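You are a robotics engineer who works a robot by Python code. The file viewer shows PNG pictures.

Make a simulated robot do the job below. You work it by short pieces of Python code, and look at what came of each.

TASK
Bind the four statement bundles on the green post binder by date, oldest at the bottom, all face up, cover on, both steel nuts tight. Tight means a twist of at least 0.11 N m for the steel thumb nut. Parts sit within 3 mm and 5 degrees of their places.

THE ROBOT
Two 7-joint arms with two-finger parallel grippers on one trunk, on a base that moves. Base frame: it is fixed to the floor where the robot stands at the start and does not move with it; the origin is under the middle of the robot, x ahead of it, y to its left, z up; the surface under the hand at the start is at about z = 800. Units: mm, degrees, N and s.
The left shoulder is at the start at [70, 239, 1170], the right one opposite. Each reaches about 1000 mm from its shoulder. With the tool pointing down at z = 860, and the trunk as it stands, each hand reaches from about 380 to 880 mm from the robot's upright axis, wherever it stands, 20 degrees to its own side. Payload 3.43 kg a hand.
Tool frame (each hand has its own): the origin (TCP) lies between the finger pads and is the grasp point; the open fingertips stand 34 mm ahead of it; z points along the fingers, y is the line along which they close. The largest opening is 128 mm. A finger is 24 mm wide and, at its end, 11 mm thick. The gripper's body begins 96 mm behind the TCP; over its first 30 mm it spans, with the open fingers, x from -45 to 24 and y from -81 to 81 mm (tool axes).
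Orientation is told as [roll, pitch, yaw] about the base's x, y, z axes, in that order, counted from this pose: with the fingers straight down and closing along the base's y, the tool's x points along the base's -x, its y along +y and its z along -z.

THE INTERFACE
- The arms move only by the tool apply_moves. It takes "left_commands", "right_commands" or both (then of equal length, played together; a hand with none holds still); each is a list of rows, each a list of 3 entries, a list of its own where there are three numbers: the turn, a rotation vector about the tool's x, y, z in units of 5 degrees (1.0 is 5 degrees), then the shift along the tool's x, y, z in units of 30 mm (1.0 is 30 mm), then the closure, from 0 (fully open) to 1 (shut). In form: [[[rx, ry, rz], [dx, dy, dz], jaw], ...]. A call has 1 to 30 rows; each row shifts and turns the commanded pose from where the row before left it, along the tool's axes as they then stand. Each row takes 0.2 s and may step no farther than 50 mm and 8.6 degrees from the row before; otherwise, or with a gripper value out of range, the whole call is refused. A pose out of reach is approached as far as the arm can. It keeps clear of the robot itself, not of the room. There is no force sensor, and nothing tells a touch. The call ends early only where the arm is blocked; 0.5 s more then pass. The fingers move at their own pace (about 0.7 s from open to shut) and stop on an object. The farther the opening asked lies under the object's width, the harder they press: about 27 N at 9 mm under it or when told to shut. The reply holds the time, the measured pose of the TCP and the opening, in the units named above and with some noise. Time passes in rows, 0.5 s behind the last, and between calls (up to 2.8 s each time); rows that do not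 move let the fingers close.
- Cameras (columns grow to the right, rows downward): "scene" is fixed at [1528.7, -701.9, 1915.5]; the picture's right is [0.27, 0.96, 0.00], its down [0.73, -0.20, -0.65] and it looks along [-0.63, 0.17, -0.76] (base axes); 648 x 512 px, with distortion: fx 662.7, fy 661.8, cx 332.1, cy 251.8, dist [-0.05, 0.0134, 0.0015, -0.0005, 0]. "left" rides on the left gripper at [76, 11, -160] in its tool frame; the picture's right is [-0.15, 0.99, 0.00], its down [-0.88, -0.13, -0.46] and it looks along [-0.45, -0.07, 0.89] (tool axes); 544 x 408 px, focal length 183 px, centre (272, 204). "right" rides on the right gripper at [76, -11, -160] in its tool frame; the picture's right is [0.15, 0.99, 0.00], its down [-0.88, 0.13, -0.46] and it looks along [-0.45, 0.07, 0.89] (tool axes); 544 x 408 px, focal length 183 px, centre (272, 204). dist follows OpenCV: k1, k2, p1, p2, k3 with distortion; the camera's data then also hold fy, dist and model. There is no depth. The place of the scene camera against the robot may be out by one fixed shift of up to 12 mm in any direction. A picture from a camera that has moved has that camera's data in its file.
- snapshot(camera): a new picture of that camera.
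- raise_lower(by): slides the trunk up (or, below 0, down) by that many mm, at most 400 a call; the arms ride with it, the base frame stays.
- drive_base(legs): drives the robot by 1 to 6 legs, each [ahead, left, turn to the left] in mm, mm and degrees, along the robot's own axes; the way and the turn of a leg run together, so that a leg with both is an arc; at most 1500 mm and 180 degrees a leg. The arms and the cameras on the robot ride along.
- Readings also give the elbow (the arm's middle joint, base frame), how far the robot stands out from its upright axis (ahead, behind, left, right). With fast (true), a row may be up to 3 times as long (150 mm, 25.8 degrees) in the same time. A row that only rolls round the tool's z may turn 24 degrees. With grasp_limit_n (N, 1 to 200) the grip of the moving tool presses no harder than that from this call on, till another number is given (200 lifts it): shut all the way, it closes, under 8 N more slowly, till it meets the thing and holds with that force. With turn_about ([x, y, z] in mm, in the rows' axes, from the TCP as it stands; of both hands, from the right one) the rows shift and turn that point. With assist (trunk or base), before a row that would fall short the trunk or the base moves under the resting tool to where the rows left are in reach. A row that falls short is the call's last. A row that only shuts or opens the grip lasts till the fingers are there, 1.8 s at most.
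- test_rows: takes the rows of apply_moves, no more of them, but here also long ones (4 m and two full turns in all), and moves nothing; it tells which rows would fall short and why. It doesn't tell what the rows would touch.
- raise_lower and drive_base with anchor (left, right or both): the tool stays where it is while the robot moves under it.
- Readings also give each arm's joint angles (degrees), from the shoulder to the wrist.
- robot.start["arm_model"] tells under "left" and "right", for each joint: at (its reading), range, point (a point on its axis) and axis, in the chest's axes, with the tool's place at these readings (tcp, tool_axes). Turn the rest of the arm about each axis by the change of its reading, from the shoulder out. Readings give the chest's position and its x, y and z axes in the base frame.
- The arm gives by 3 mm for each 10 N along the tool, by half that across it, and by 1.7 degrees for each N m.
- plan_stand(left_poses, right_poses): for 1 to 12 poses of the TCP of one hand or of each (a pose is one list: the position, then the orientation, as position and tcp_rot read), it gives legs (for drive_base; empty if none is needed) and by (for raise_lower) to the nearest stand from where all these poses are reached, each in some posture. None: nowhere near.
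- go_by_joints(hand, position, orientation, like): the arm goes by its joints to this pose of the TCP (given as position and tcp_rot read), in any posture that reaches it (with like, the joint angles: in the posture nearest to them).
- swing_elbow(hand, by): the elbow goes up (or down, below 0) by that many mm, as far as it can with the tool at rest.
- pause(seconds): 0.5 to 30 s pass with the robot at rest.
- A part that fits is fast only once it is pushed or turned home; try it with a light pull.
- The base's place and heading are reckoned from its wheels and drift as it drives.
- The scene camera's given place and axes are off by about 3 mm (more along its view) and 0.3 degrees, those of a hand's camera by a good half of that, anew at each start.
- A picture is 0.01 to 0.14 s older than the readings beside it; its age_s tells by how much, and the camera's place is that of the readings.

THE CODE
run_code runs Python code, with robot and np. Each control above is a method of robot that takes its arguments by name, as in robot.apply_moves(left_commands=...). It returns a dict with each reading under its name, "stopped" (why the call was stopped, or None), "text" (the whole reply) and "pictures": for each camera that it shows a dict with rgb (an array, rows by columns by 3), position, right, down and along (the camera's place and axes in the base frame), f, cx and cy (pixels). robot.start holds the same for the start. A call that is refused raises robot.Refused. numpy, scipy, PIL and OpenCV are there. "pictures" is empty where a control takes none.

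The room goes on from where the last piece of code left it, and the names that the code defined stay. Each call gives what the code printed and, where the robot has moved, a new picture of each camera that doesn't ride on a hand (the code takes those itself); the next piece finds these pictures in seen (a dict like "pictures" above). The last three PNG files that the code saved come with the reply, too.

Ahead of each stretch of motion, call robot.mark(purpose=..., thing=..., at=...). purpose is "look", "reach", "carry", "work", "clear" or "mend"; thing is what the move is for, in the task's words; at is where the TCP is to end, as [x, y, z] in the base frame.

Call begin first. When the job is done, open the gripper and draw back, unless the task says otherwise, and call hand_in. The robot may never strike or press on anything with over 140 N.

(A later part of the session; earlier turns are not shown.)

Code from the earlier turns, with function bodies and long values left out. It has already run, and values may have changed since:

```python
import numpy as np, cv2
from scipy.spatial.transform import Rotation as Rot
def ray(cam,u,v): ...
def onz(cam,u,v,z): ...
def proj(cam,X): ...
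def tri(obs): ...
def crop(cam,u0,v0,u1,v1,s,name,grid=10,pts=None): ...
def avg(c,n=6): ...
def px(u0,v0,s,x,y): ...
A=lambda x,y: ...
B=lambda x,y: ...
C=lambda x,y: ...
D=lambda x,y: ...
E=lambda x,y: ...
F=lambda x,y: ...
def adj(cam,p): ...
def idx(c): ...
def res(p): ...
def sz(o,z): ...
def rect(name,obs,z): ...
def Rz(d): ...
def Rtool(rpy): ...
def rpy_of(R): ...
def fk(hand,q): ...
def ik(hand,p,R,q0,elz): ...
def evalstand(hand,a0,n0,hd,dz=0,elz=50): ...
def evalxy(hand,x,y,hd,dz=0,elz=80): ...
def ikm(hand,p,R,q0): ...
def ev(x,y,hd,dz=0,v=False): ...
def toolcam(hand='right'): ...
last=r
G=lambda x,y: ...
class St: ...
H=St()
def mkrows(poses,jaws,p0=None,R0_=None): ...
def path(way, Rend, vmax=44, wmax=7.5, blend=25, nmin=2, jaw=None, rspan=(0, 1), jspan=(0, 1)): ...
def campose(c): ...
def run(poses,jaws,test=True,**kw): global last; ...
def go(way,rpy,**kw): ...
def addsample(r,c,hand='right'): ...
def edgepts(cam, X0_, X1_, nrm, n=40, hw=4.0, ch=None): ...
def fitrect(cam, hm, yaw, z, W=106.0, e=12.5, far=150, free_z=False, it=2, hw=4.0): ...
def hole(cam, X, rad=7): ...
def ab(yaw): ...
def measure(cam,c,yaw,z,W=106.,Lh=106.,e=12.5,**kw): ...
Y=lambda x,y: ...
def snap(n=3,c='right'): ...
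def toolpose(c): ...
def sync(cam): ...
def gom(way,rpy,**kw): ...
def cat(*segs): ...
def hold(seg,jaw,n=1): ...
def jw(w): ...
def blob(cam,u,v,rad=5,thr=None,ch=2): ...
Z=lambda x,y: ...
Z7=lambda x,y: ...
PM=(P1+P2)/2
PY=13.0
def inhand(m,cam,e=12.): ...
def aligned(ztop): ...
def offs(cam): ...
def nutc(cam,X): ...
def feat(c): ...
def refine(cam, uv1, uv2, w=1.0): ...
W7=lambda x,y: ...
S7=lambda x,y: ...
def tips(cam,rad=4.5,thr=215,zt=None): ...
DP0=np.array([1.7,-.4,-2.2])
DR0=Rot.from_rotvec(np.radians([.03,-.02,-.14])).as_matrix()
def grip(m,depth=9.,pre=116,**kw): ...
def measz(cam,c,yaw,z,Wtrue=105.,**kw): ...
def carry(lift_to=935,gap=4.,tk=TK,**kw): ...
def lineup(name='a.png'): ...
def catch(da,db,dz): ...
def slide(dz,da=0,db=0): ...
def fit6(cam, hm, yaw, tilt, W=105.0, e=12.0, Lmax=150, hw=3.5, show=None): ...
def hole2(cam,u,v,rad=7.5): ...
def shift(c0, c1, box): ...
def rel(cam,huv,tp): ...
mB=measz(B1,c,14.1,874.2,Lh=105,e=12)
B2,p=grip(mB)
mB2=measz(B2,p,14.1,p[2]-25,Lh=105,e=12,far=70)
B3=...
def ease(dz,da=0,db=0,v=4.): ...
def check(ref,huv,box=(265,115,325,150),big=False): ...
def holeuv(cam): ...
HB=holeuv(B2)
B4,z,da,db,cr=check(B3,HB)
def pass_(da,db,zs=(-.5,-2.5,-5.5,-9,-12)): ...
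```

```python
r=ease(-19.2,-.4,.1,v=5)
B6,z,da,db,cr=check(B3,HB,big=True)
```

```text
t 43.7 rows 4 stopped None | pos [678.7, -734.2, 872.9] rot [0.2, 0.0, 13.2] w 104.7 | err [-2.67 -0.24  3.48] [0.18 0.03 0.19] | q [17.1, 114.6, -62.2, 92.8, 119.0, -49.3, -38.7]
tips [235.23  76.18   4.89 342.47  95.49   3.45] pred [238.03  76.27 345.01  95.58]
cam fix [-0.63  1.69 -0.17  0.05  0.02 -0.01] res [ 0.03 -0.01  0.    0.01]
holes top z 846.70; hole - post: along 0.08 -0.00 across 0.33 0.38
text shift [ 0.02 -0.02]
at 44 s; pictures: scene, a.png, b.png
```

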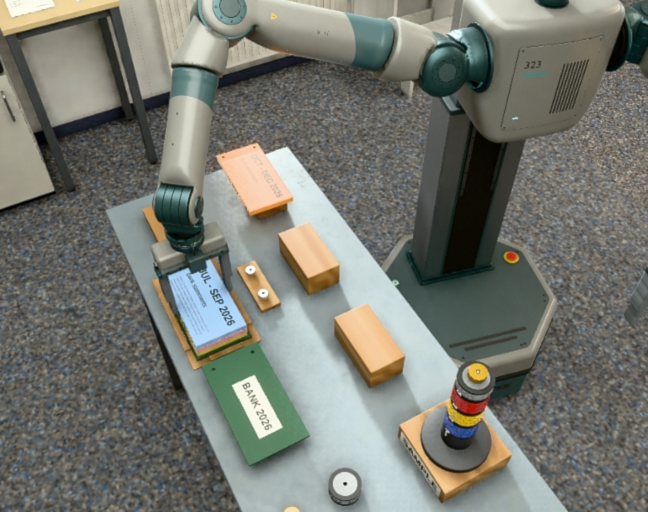

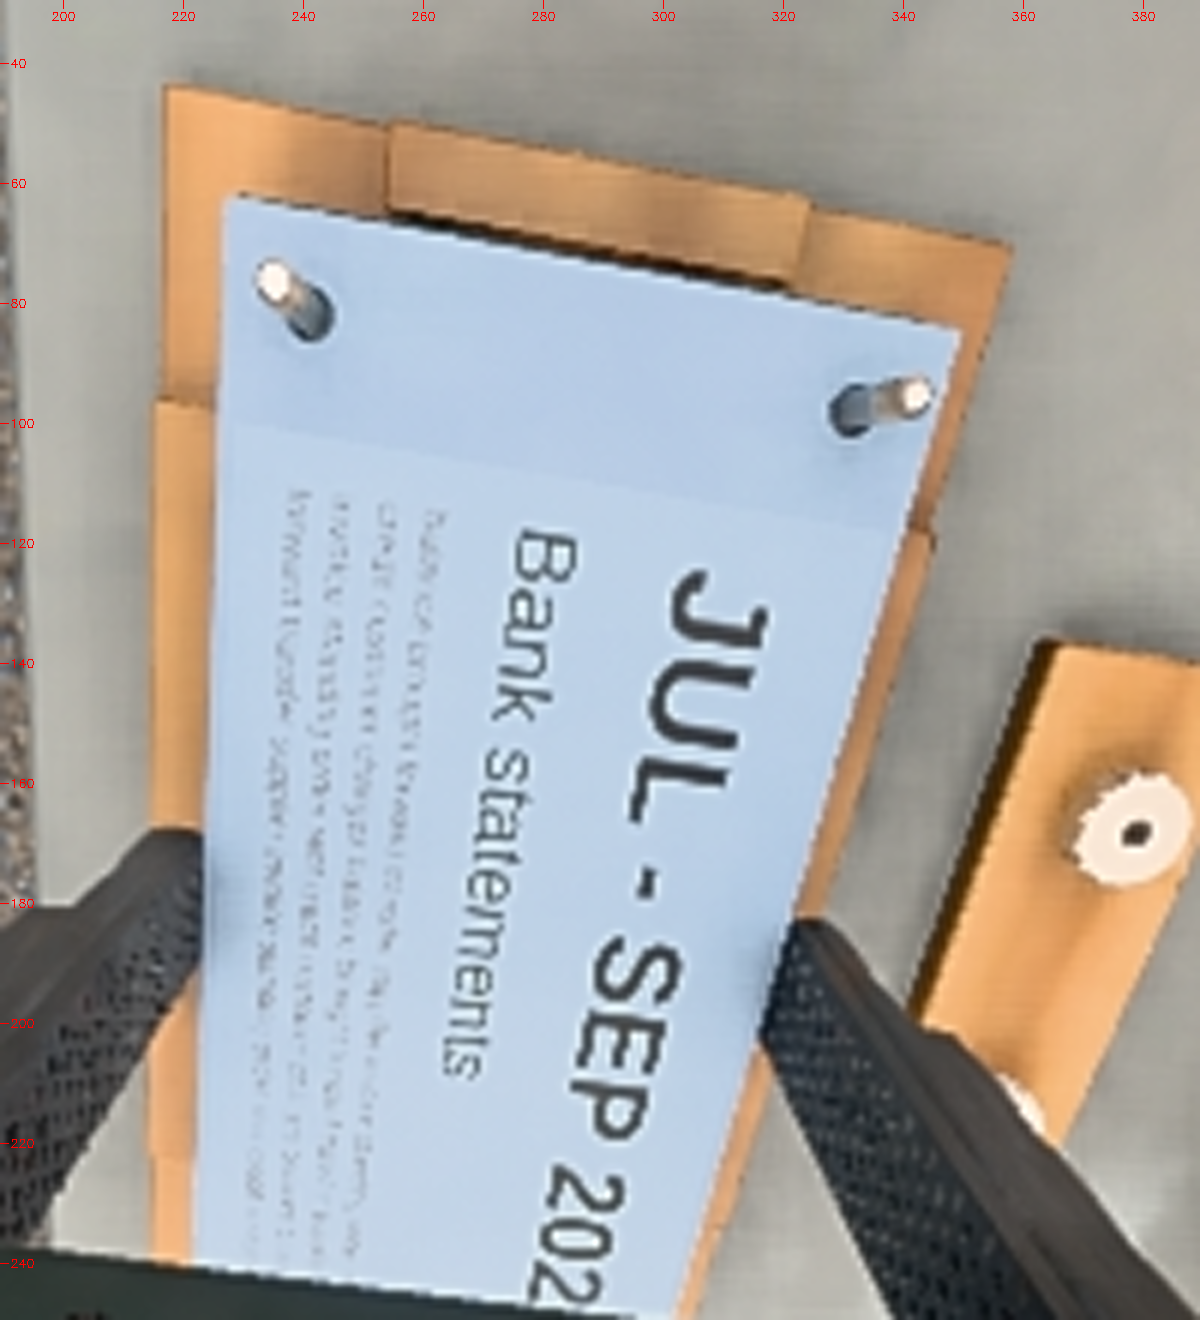

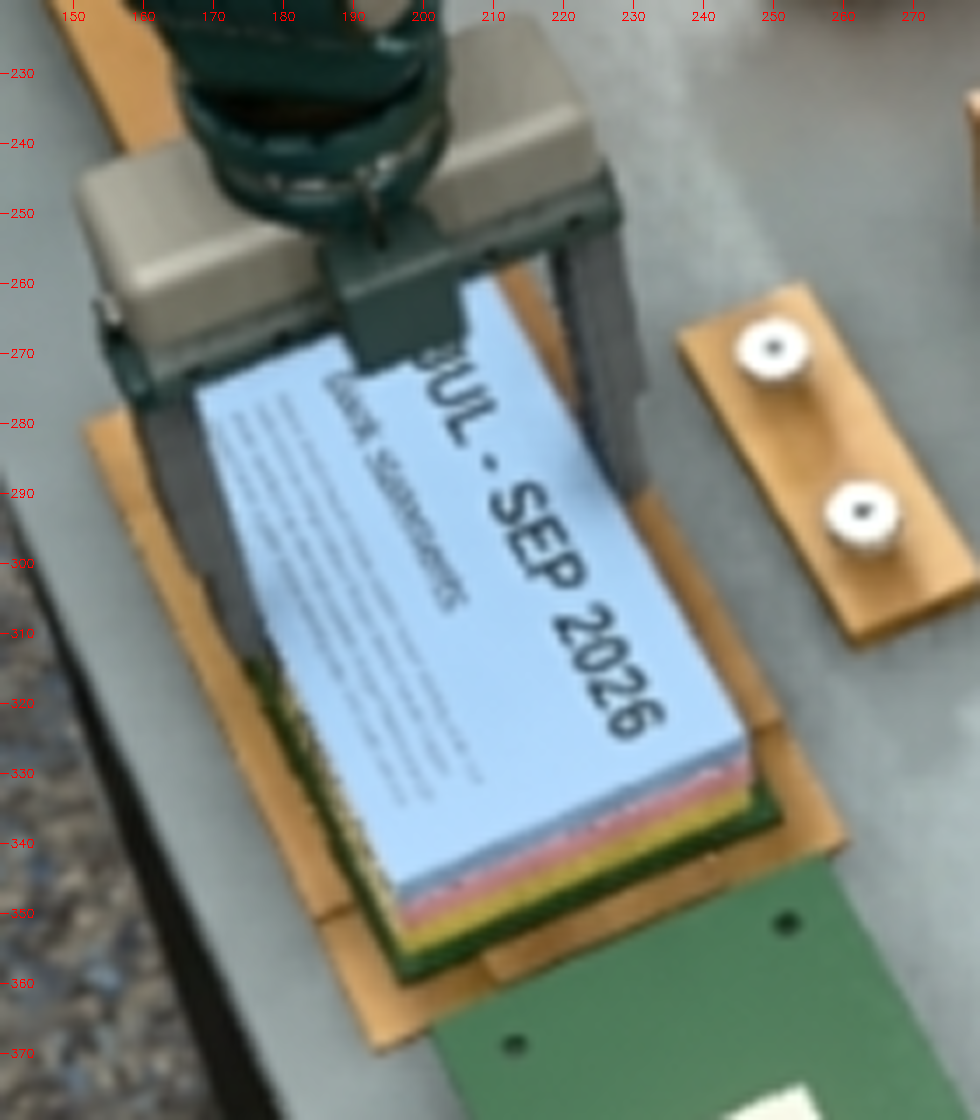

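```python
robot.mark(purpose='clear',thing='JUL-SEP 2026 statement bundle',at=[679,-734,935])
r=run([(H.p+[0,0,.5],H.R)],[0.])
H.dp,H.dR=DP0.copy(),DR0.copy()
c=np.array([382.2,-567.6,874.2]); st_=H.p-H.dp
robot.mark(purpose='reach',thing='OCT-DEC 2026 statement bundle',at=[382,-568,899])
s=gom([st_+[0,0,68],c+[0,0,66],c+[0,0,48]],[0,0,11.2],blend=25,rspan=(.1,.8))
print(np.array([q[0] for q in s[0]]))
r=run(*s)
if r:
    O1=snap(); addsample(r,O1); p,R=sync(O1)
    mO=measz(O1,c,11.2,874.2,Lh=105,e=12)
    crop(O1,140,30,400,260,6,'a.png',grid=20,pts=mO['uv'])
    crop(avg('scene',4),140,220,280,380,7,'b.png')
```

```text
t 44.3 rows 1 stopped None | pos [679.2, -734.1, 872.5] rot [0.4, 0.1, 13.1] w 127.6 | err [-2.17 -0.14  2.58] [0.38 0.13 0.09] | q [17.0, 114.5, -62.0, 92.7, 119.0, -49.5, -38.7]
[[ 681.37 -733.96  879.81]
 [ 681.32 -733.93  909.44]
 [ 667.87 -726.43  937.18]
 [ 630.5  -705.58  937.93]
 [ 592.48 -684.37  937.94]
 [ 554.47 -663.16  937.95]
 [ 516.45 -641.95  937.96]
 [ 478.43 -620.74  937.97]
 [ 440.41 -599.53  937.98]
 [ 402.93 -578.62  937.78]
 [ 385.56 -568.92  928.  ]
 [ 383.9  -568.    920.  ]]
t 48.5 rows 12 stopped None | pos [380.0, -567.6, 921.0] rot [0.2, -0.2, 11.0] w 127.6 | err [-3.9  0.4  1. ] [ 0.17 -0.17 -0.06] | q [21.0, 145.4, -108.4, 130.2, 138.7, -14.8, -76.3]
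tool [ 380.33 -568.18  919.74] [ 0.25 -0.07 11.11] cmd-meas [3.57 0.18 0.26] [-0.23 -0.   -0.05]
edge mid [ 280.06 -587.34] yaw 10.96 W 104.76 rms 0.15 edge angles [10.92 10.9  11.02] [40, 80, 80]
holes [ 299.46 -624.15  874.2 ] [ 284.13 -545.97  874.2 ] dia 6.83 7.21 spacing 79.67 yaw 11.09 from edge 11.95 side 0.00 centre [ 383.15 -567.38  874.2 ]
top z 873.540238924992
edge mid [ 279.97 -587.31] yaw 10.96 W 105.10 rms 0.15 edge angles [10.92 10.9  11.02] [40, 80, 80]
holes [ 299.43 -624.25  873.54] [ 284.06 -545.82  873.54] dia 6.85 7.24 spacing 79.92 yaw 11.09 from edge 11.99 side 0.00 centre [ 383.06 -567.35  873.54]
at 48 s; pictures: scene, a.png, b.png
```

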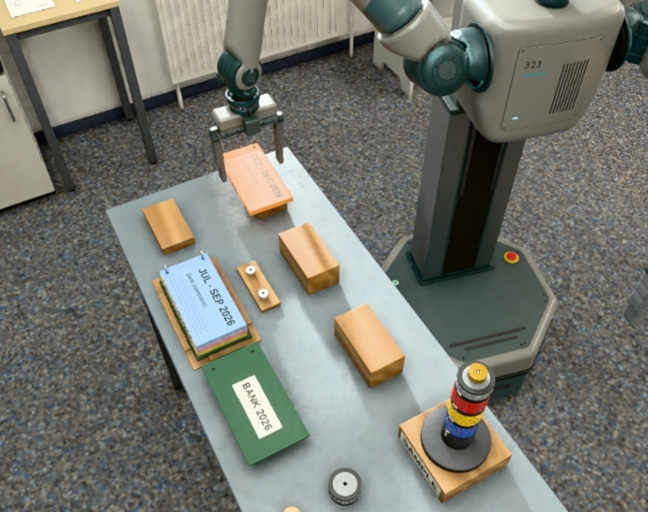

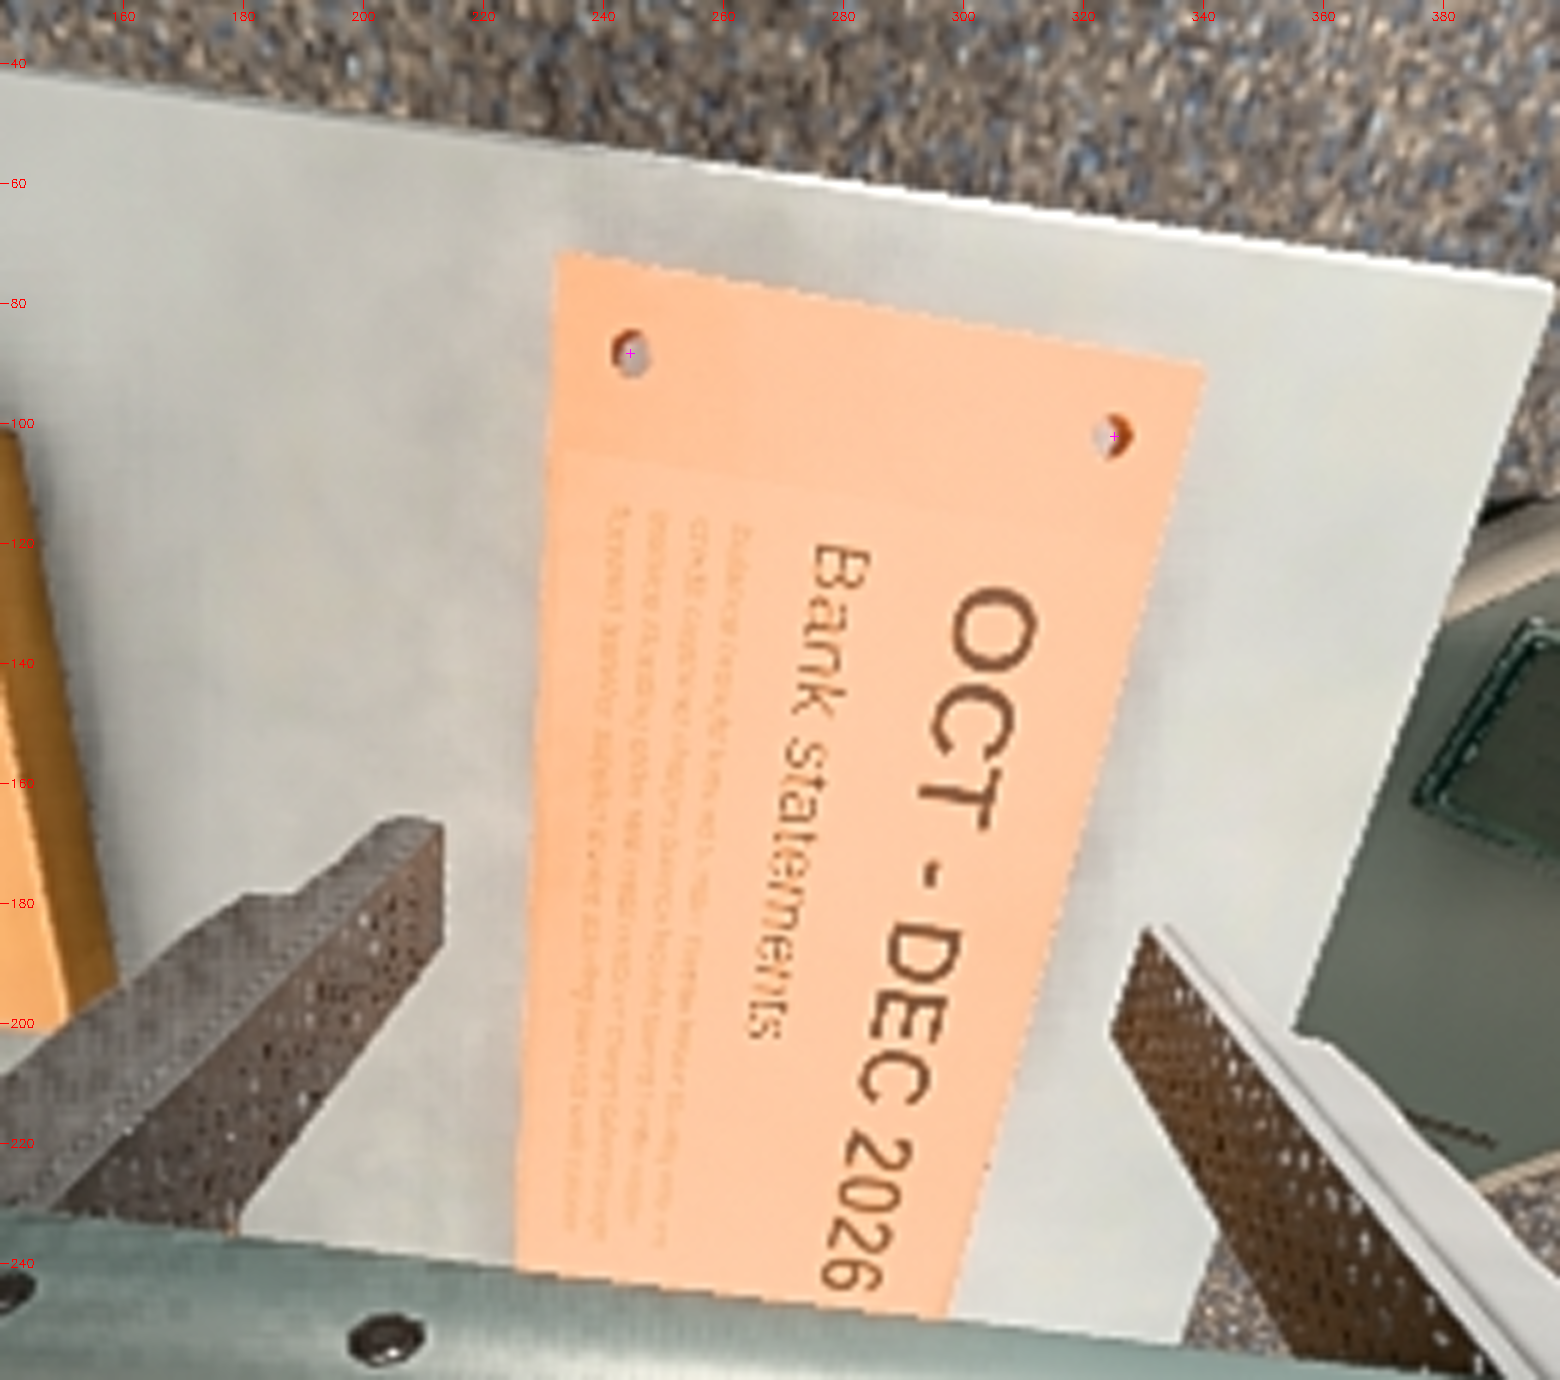

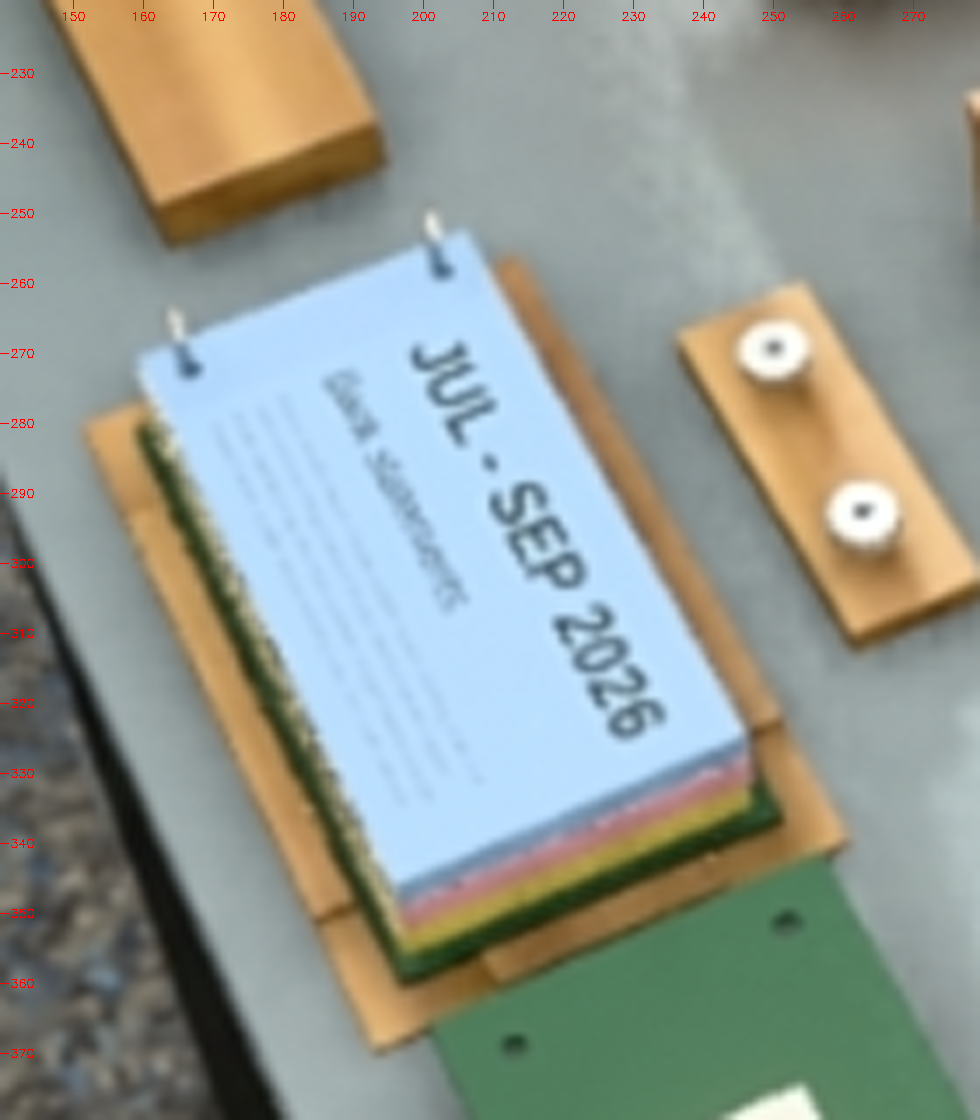

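```python
H.dp=H.dp+[-.3,0,-.7]
O2,p=grip(mO)
mO2=measz(O2,p,11.0,p[2]-25,Lh=105,e=12,far=70); inhand(mO2,O2)
crop(O2,180,50,380,250,5,'b.png',grid=20)
```

```text
t 49.9 rows 3 stopped None | pos [384.3, -566.8, 901.0] rot [-0.2, 0.0, 11.0] w 104.7 | err [-2.02  0.38  2.9 ] [-0.1  -0.01  0.14] | q [19.2, 141.7, -109.1, 130.7, 137.5, -9.9, -74.3]
tool [ 383.89 -567.39  900.53] [-0.16  0.03 11.1 ] cmd-meas [ 2.43  0.21 -2.43] [ 0.07 -0.01 -0.24]
edge mid [ 280.2  -588.08] yaw 11.02 W 104.50 rms 0.11 edge angles [11.   10.93 11.15] [40, 40, 40]
holes [ 299.48 -624.9   875.53] [ 284.13 -546.69  875.53] dia 6.88 6.92 spacing 79.71 yaw 11.10 from edge 11.83 side 0.02 centre [ 383.26 -568.01  875.53]
top z 874.6348481400332
edge mid [ 280.05 -588.06] yaw 11.02 W 104.99 rms 0.12 edge angles [11.   10.93 11.14] [40, 40, 40]
holes [ 299.43 -625.06  874.63] [ 284.   -546.47  874.63] dia 6.91 6.95 spacing 80.09 yaw 11.10 from edge 11.89 side 0.02 centre [ 383.11 -567.99  874.63]
holes in hand [93.92 -0.22 25.94] dyaw -0.08470600973036646
at 50 s; pictures: scene, b.png
```

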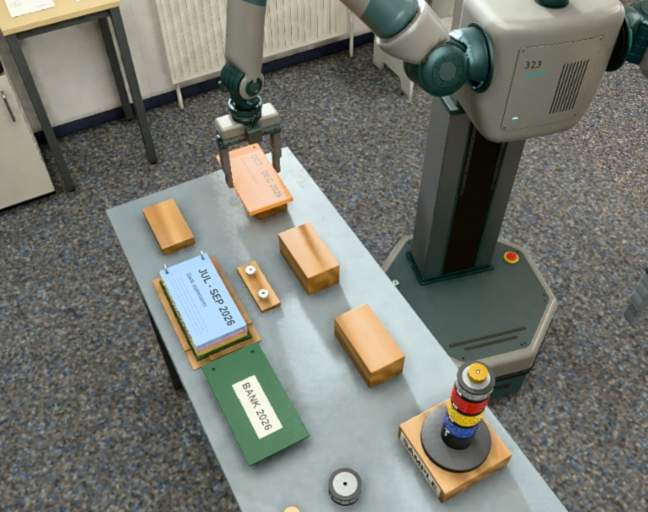

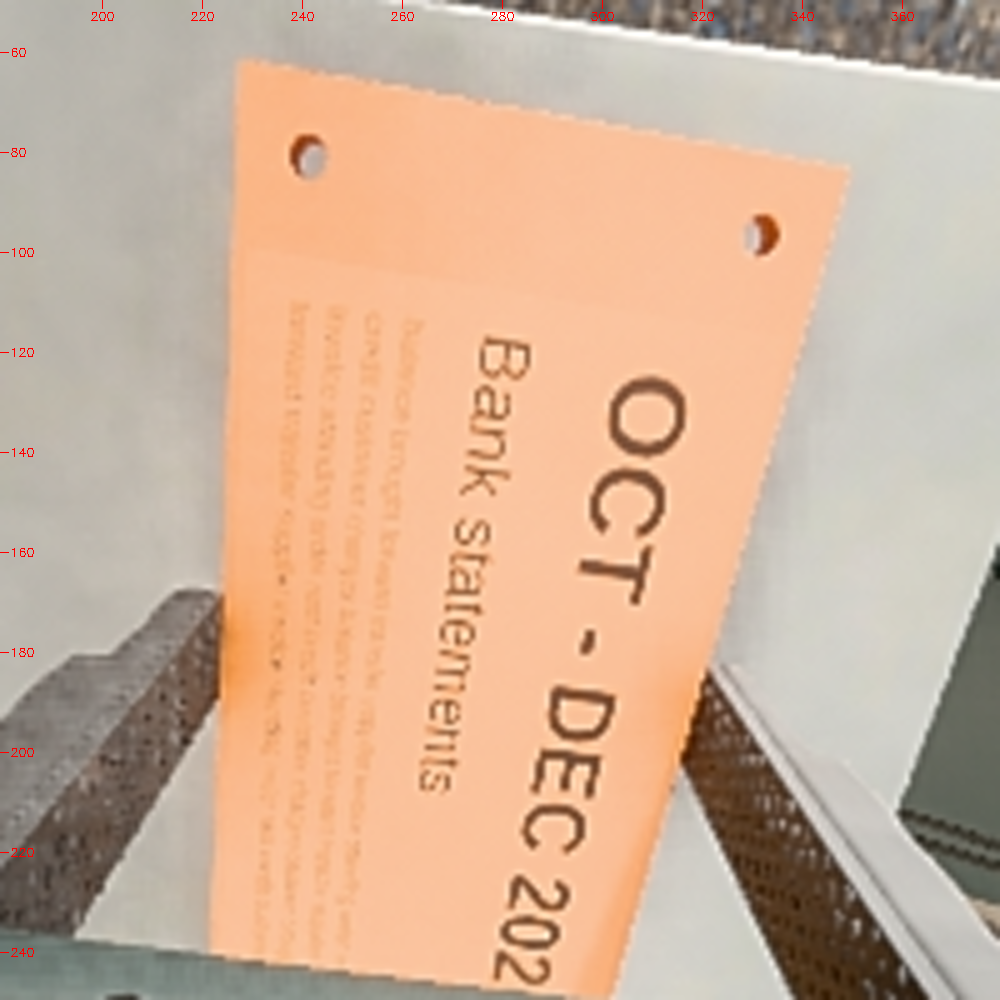

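```python
robot.mark(purpose='carry',thing='OCT-DEC 2026 statement bundle',at=[680,-734,885])
DPB=np.array([2.0,-.3,-2.3])
r=carry(lift_to=938,gap=3.5)
O3,O3r=lineup()
print('text shift',shift(O2,O3,(265,115,325,150)))
HO=holeuv(O2); print(HO,mO2['uv'])
```

```text
[[ 386.23 -567.29  906.44]
 [ 387.91 -568.69  929.22]
 [ 413.9  -583.46  935.41]
 [ 637.85 -709.51  933.15]
 [ 669.23 -727.17  932.46]
 [ 681.17 -733.9   921.01]
 [ 681.76 -734.23  913.34]]
t 53.5 rows 13 stopped None | pos [681.6, -734.0, 914.9] rot [0.1, -0.1, 12.9] w 104.7 | err [-0.16  0.23  1.56] [ 0.08 -0.07 -0.04] | q [0.7, 123.4, -57.5, 93.5, 138.0, -43.0, -50.4]
nut says camera is off by [ 0.74 -0.32  0.  ]
tool [ 681.51 -733.5   912.67] [ 0.09 -0.11 12.96] cmd-meas [ 0.26 -0.73  0.68] [-0.08  0.07 -0.02]
holes - posts: along 1.85 across 0.26 yaw -0.12 top z 886.54
text shift [-0.01 -0.03]
[(np.float64(241.1522690377876), np.float64(80.75043958846942)), (np.float64(331.87138389405783), np.float64(96.61607555380148))] [(np.float64(241.11776549456246), np.float64(80.72870851061828)), (np.float64(331.98946069170523), np.float64(96.47406687459136))]
at 54 s; pictures: scene, a.png
```

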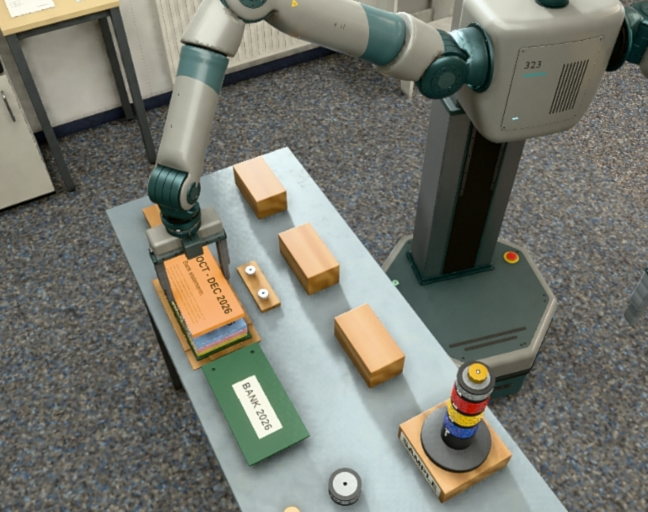

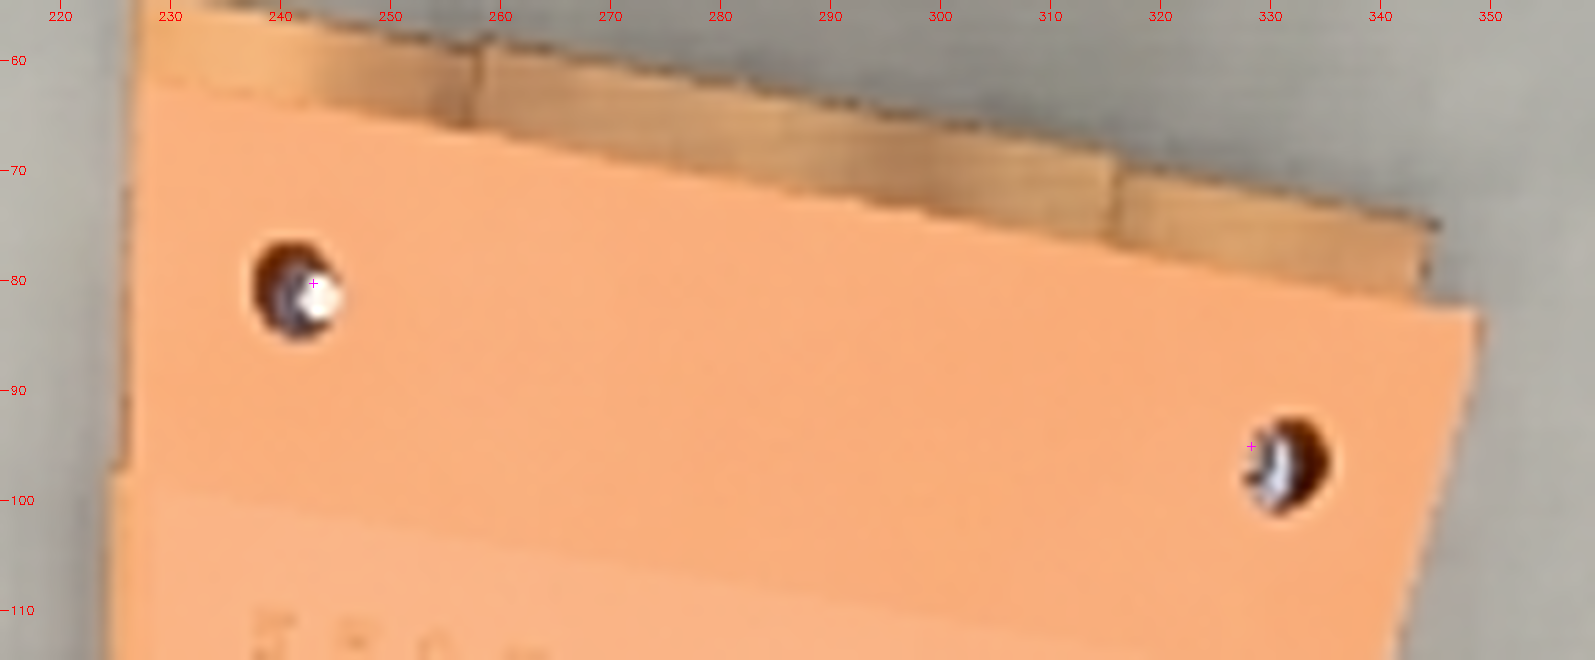

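```python
r=pass_(-1.1,.2,zs=(0,-2.5,-6.5,-10.5))
O4,z,da,db,cr=check(O3,HO)
print(hole2(O4,*HO[0],rad=7),hole2(O4,*HO[1],rad=7))
```

```text
t 54.8 rows 4 stopped None | pos [679.9, -732.9, 904.7] rot [0.0, 0.0, 13.0] w 104.7 | err [-0.75  1.38  1.86] [-0.02  0.03  0.06] | q [0.7, 122.7, -57.9, 93.8, 137.2, -41.9, -50.0]
tips [240.85  82.51   3.24 329.23  97.88   2.39] pred [239.97  83.02 327.95  98.52]
cam fix [ 0.62 -0.62 -0.52 -0.03 -0.02 -0.05] res [ 0.02 -0.05 -0.04  0.06]
holes top z 878.62; hole - post: along -0.88 -0.94 across 0.81 0.86
text shift [-0.  0.]
(241.3816247531602, 80.65902480548948, np.float64(7.936344796480151)) (332.0884257410136, 96.63123508843418, np.float64(7.254691602246173))
at 55 s; pictures: scene, a.png
```

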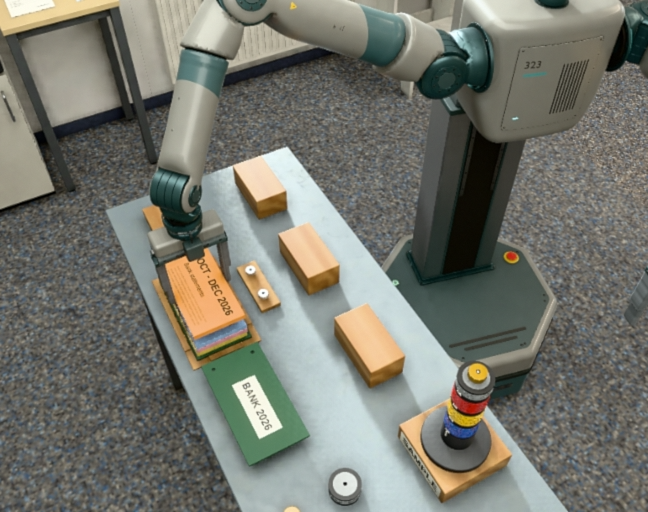

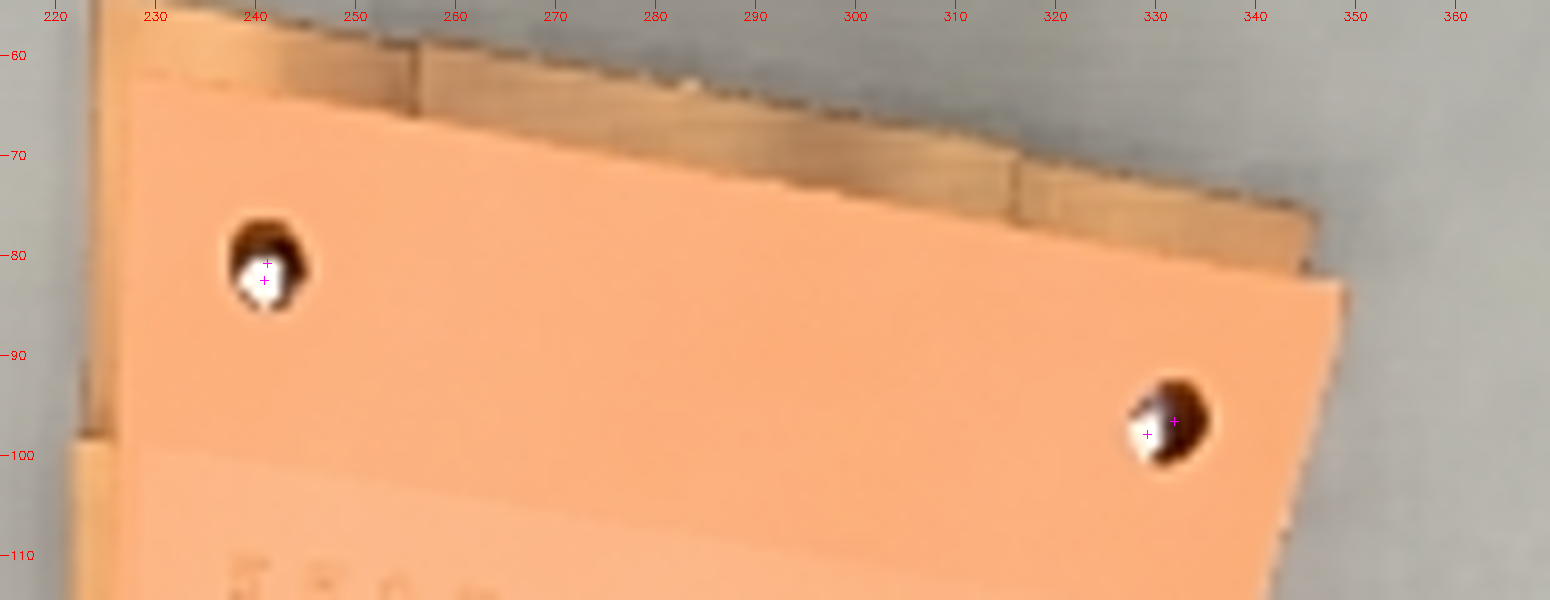

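```python
r=pass_(.55,-.55,zs=(-.5,-2.5,-5.5,-9))
O5,z,da,db,cr=check(O3,HO)
```

```text
t 56.0 rows 4 stopped None | pos [680.0, -732.7, 898.7] rot [-0.3, 0.7, 13.0] w 104.9 | err [-1.31  1.99  4.86] [-0.32  0.73  0.06] | q [-1.6, 122.4, -57.1, 93.6, 137.5, -40.8, -49.8]
tips [240.34  81.31   3.27 331.91  97.06   2.66] pred [239.37  81.51 330.49  97.15]
cam fix [ 0.34 -0.8  -0.76 -0.03 -0.01  0.01] res [ 0.02  0.01 -0.04 -0.02]
holes top z 872.38; hole - post: along -0.71 -0.53 across 0.35 0.40
text shift [0.31 0.45]
at 56 s; pictures: scene, a.png
```

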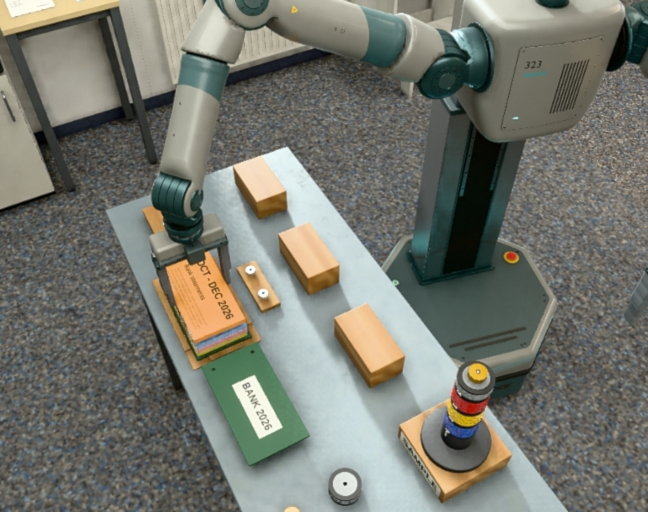

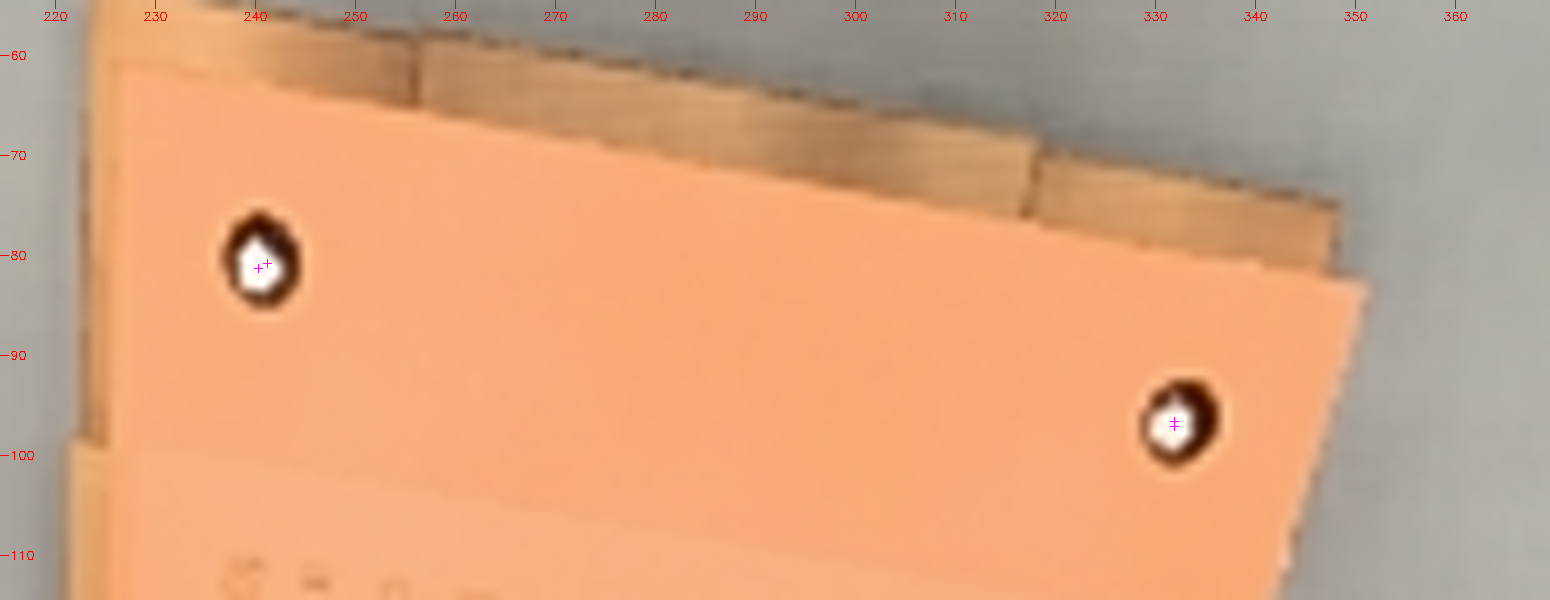

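```python
h=[hole2(O5,*HO[0],rad=7)[:2],hole2(O5,*HO[1],rad=7)[:2]]; print(h)
z,da,db,cr=rel(O5,h,tips(O5))
m6,R6,x6=fit6(cr,[PM[0],PM[1],z],13,2,hw=3)
p,R=toolpose(cr); print(p,rpy_of(R),'holes in hand',R.T@(m6-p),H.hm)
hin=R.T@(m6-p); tilt_in=np.degrees((H.hm[2]-hin[2])/H.hm[0]); print('pivoted in hand',tilt_in)
```

```text
[(240.76718210095294, 80.54961229009099), (332.63885732387786, 96.71021627354285)]
tips [240.34  81.31   3.27 331.91  97.06   2.66] pred [239.37  81.51 330.49  97.15]
cam fix [ 0.34 -0.8  -0.76 -0.03 -0.01  0.01] res [ 0.02  0.01 -0.04 -0.02]
holes top z 874.74; hole - post: along -0.56 -0.30 across 0.39 0.45
hole mid [ 589.15 -756.59  879.84] yaw 12.69 tilt 1.71 roll -0.01 rms 0.21 [27, 30, 30, 30, 30]
[ 679.34 -733.74  897.47] [-0.29  0.55 12.94] holes in hand [92.85 -1.99 18.52] [93.92 -0.22 25.94]
pivoted in hand 4.526581578129486
at 56 s; pictures: none, as the robot has not moved
```

```python
robot.mark(purpose='mend',thing='OCT-DEC 2026 statement bundle',at=[680,-734,897])
a,b=ab(PY); piv=H.p+H.R@(H.hm+[0,0,10]); poses=[]
for f,g in ((.5,.4),(1,.8),(1,1)):
    Q=Rot.from_rotvec(-b*np.radians(1.4)*f).as_matrix()
    poses.append((piv+Q@(H.p-piv)+(a*.75-b*.45)*g,Q@H.R))
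r=run(poses,[1.]*3)
O6=snap(4); HO2=[hole2(O6,*h[0],rad=7)[:2],hole2(O6,*h[1],rad=7)[:2]]; print(HO2)
O6,z,da,db,cr=check(O5,h)
```

```text
t 56.8 rows 3 stopped None | pos [679.3, -733.7, 900.3] rot [-0.2, -0.8, 12.8] w 104.6 | err [-1.96  1.47  4.17] [-0.23  0.63 -0.14] | q [0.4, 122.2, -58.4, 93.6, 138.2, -40.6, -50.9]
[(240.7902061775503, 80.49436776347633), (332.62542344196, 96.73878041628286)]
tips [240.41  81.58   3.61 331.82  97.33   3.07] pred [239.79  82.42 330.65  98.05]
cam fix [ 0.66 -0.41 -0.71 -0.02 -0.02 -0.  ] res [ 0.02  0.   -0.03 -0.  ]
holes top z 874.91; hole - post: along -0.73 -0.51 across 0.35 0.40
text shift [0.03 0.04]
at 57 s; pictures: scene, a.png
```

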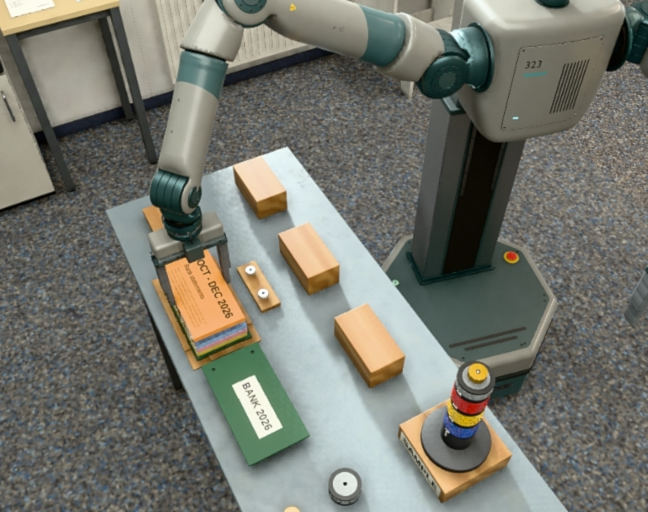

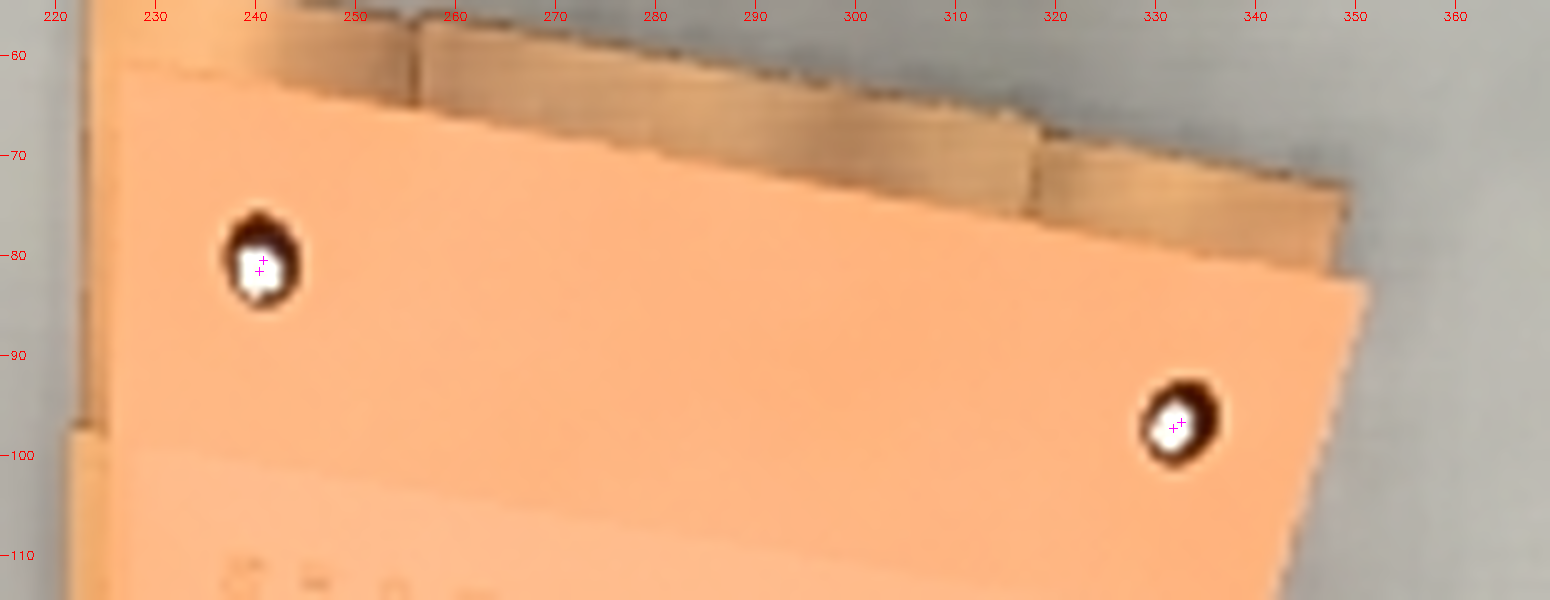

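```python
r=run([(H.p+[0,0,3.8],H.R)],[1.])
O7,z,da,db,cr=check(O5,HO2)
print([hole2(O7,*q,rad=7)[:2] for q in HO2])
```

```text
t 57.6 rows 1 stopped None | pos [680.4, -734.8, 902.8] rot [0.0, -1.4, 12.9] w 104.6 | err [-0.86  0.37  2.87] [-0.03  0.03 -0.04] | q [1.3, 122.3, -58.8, 93.6, 138.5, -40.9, -51.4]
tips [241.15  81.33   3.48 332.49  96.79   3.01] pred [241.53  82.13 332.24  97.85]
cam fix [ 0.48  0.32 -0.63  0.   -0.02 -0.09] res [ 0.05 -0.1  -0.05  0.11]
holes top z 875.20; hole - post: along -0.40 -0.06 across -0.19 -0.14
text shift [0.04 0.07]
[(240.68483015615422, 80.52659772820557), (332.69212807613803, 96.83069025358814)]
at 58 s; pictures: scene, a.png
```

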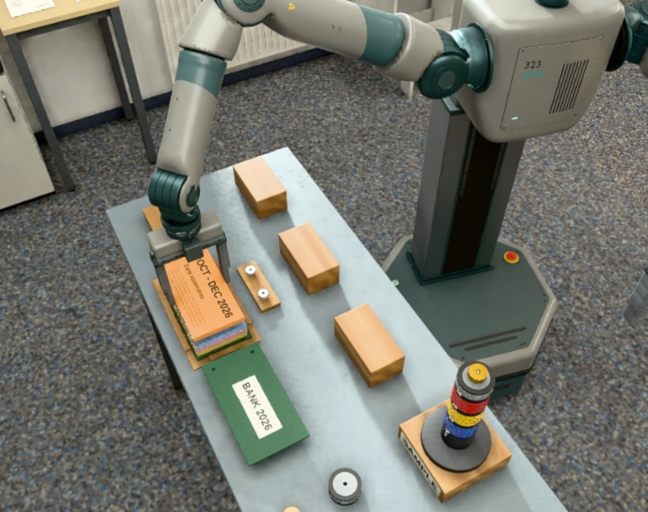

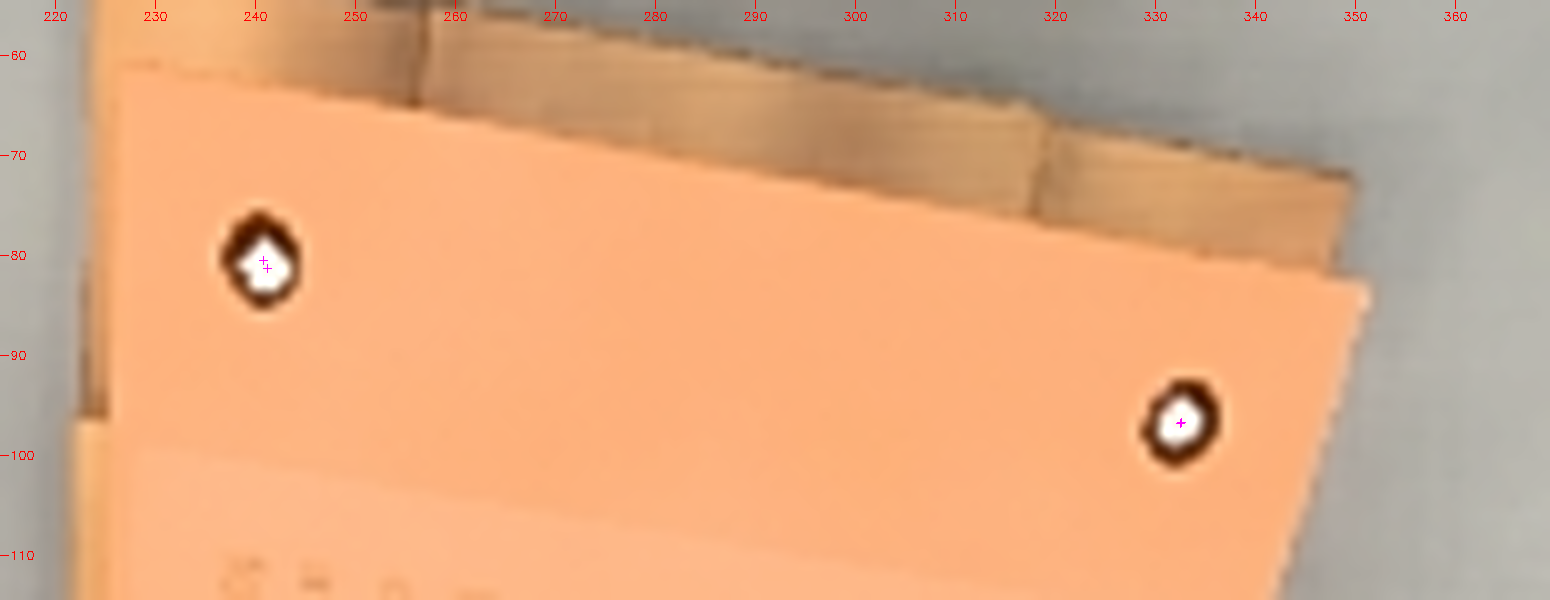

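```python
robot.mark(purpose='carry',thing='OCT-DEC 2026 statement bundle',at=[680,-734,886])
piv=H.p+H.R@H.hm; Q=Rz(.15); p1_=piv+Q@(H.p-piv)+a*.35+b*.05
r=run([(p1_+[0,0,dz],Q@H.R) for dz in (-.5,-3,-6)],[1.]*3)
O8,z,da,db,cr=check(O5,HO2)
```

```text
t 58.5 rows 3 stopped None | pos [680.0, -732.0, 896.2] rot [0.0, -1.4, 12.9] w 104.6 | err [-1.53  2.8   2.27] [-0.03  0.03 -0.19] | q [1.0, 121.8, -58.8, 93.7, 138.1, -40.3, -51.0]
tips [239.07  79.36   3.32 333.25  95.68   3.11] pred [238.81  79.13 333.05  95.37]
cam fix [-0.1  -0.23 -0.03 -0.01  0.    0.02] res [-0.    0.02  0.   -0.03]
holes top z 870.12; hole - post: along 0.25 0.54 across 0.81 0.86
text shift [0.04 0.06]
at 59 s; pictures: scene, a.png
```

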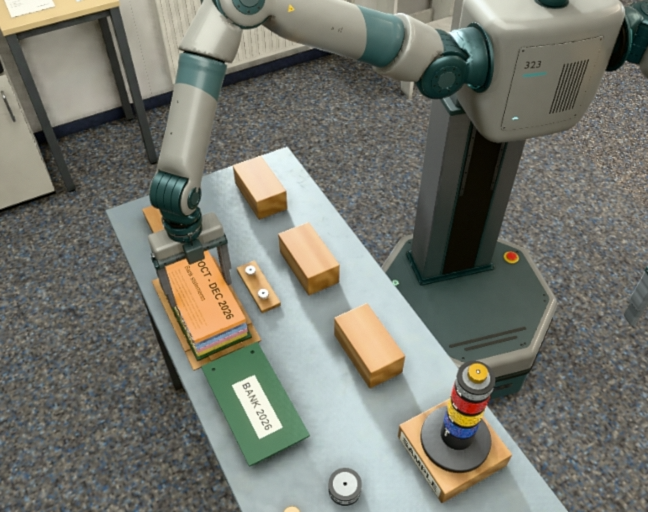

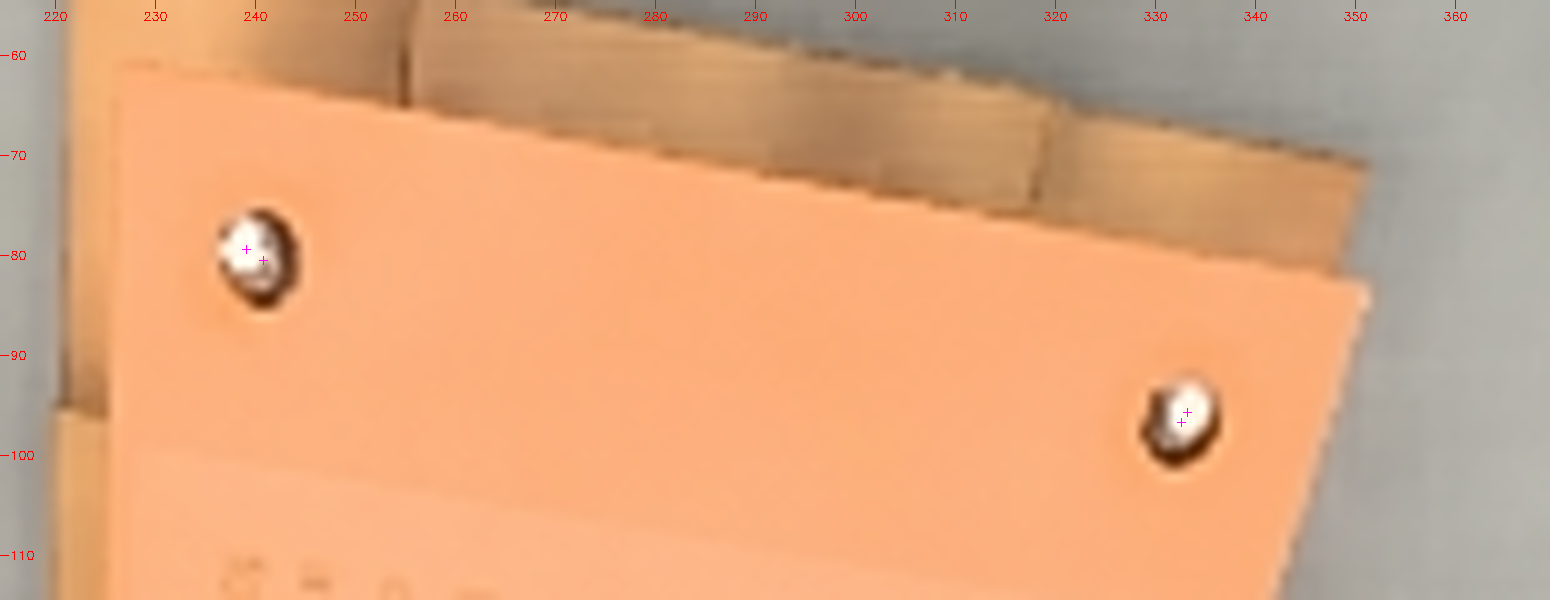

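```python
r=ease(-12.5,-.1,-.6,v=4.5)
O9,z,da,db,cr=check(O5,HO2,big=True)
```

```text
t 59.5 rows 3 stopped None | pos [678.7, -735.2, 886.4] rot [-0.1, -2.0, 12.9] w 104.6 | err [-2.87  0.21  4.97] [-0.13 -0.57 -0.19] | q [1.3, 120.5, -59.2, 93.2, 137.5, -39.4, -51.1]
tips [238.66  77.99   3.95 338.84  95.78   2.4 ] pred [238.17  78.38 338.43  95.77]
cam fix [ 0.25 -0.26  0.07 -0.   -0.01  0.09] res [-0.02  0.1   0.02 -0.1 ]
holes top z 859.20; hole - post: along 0.37 0.50 across -0.60 -0.54
text shift [0.04 0.04]
at 60 s; pictures: scene, a.png, b.png
```

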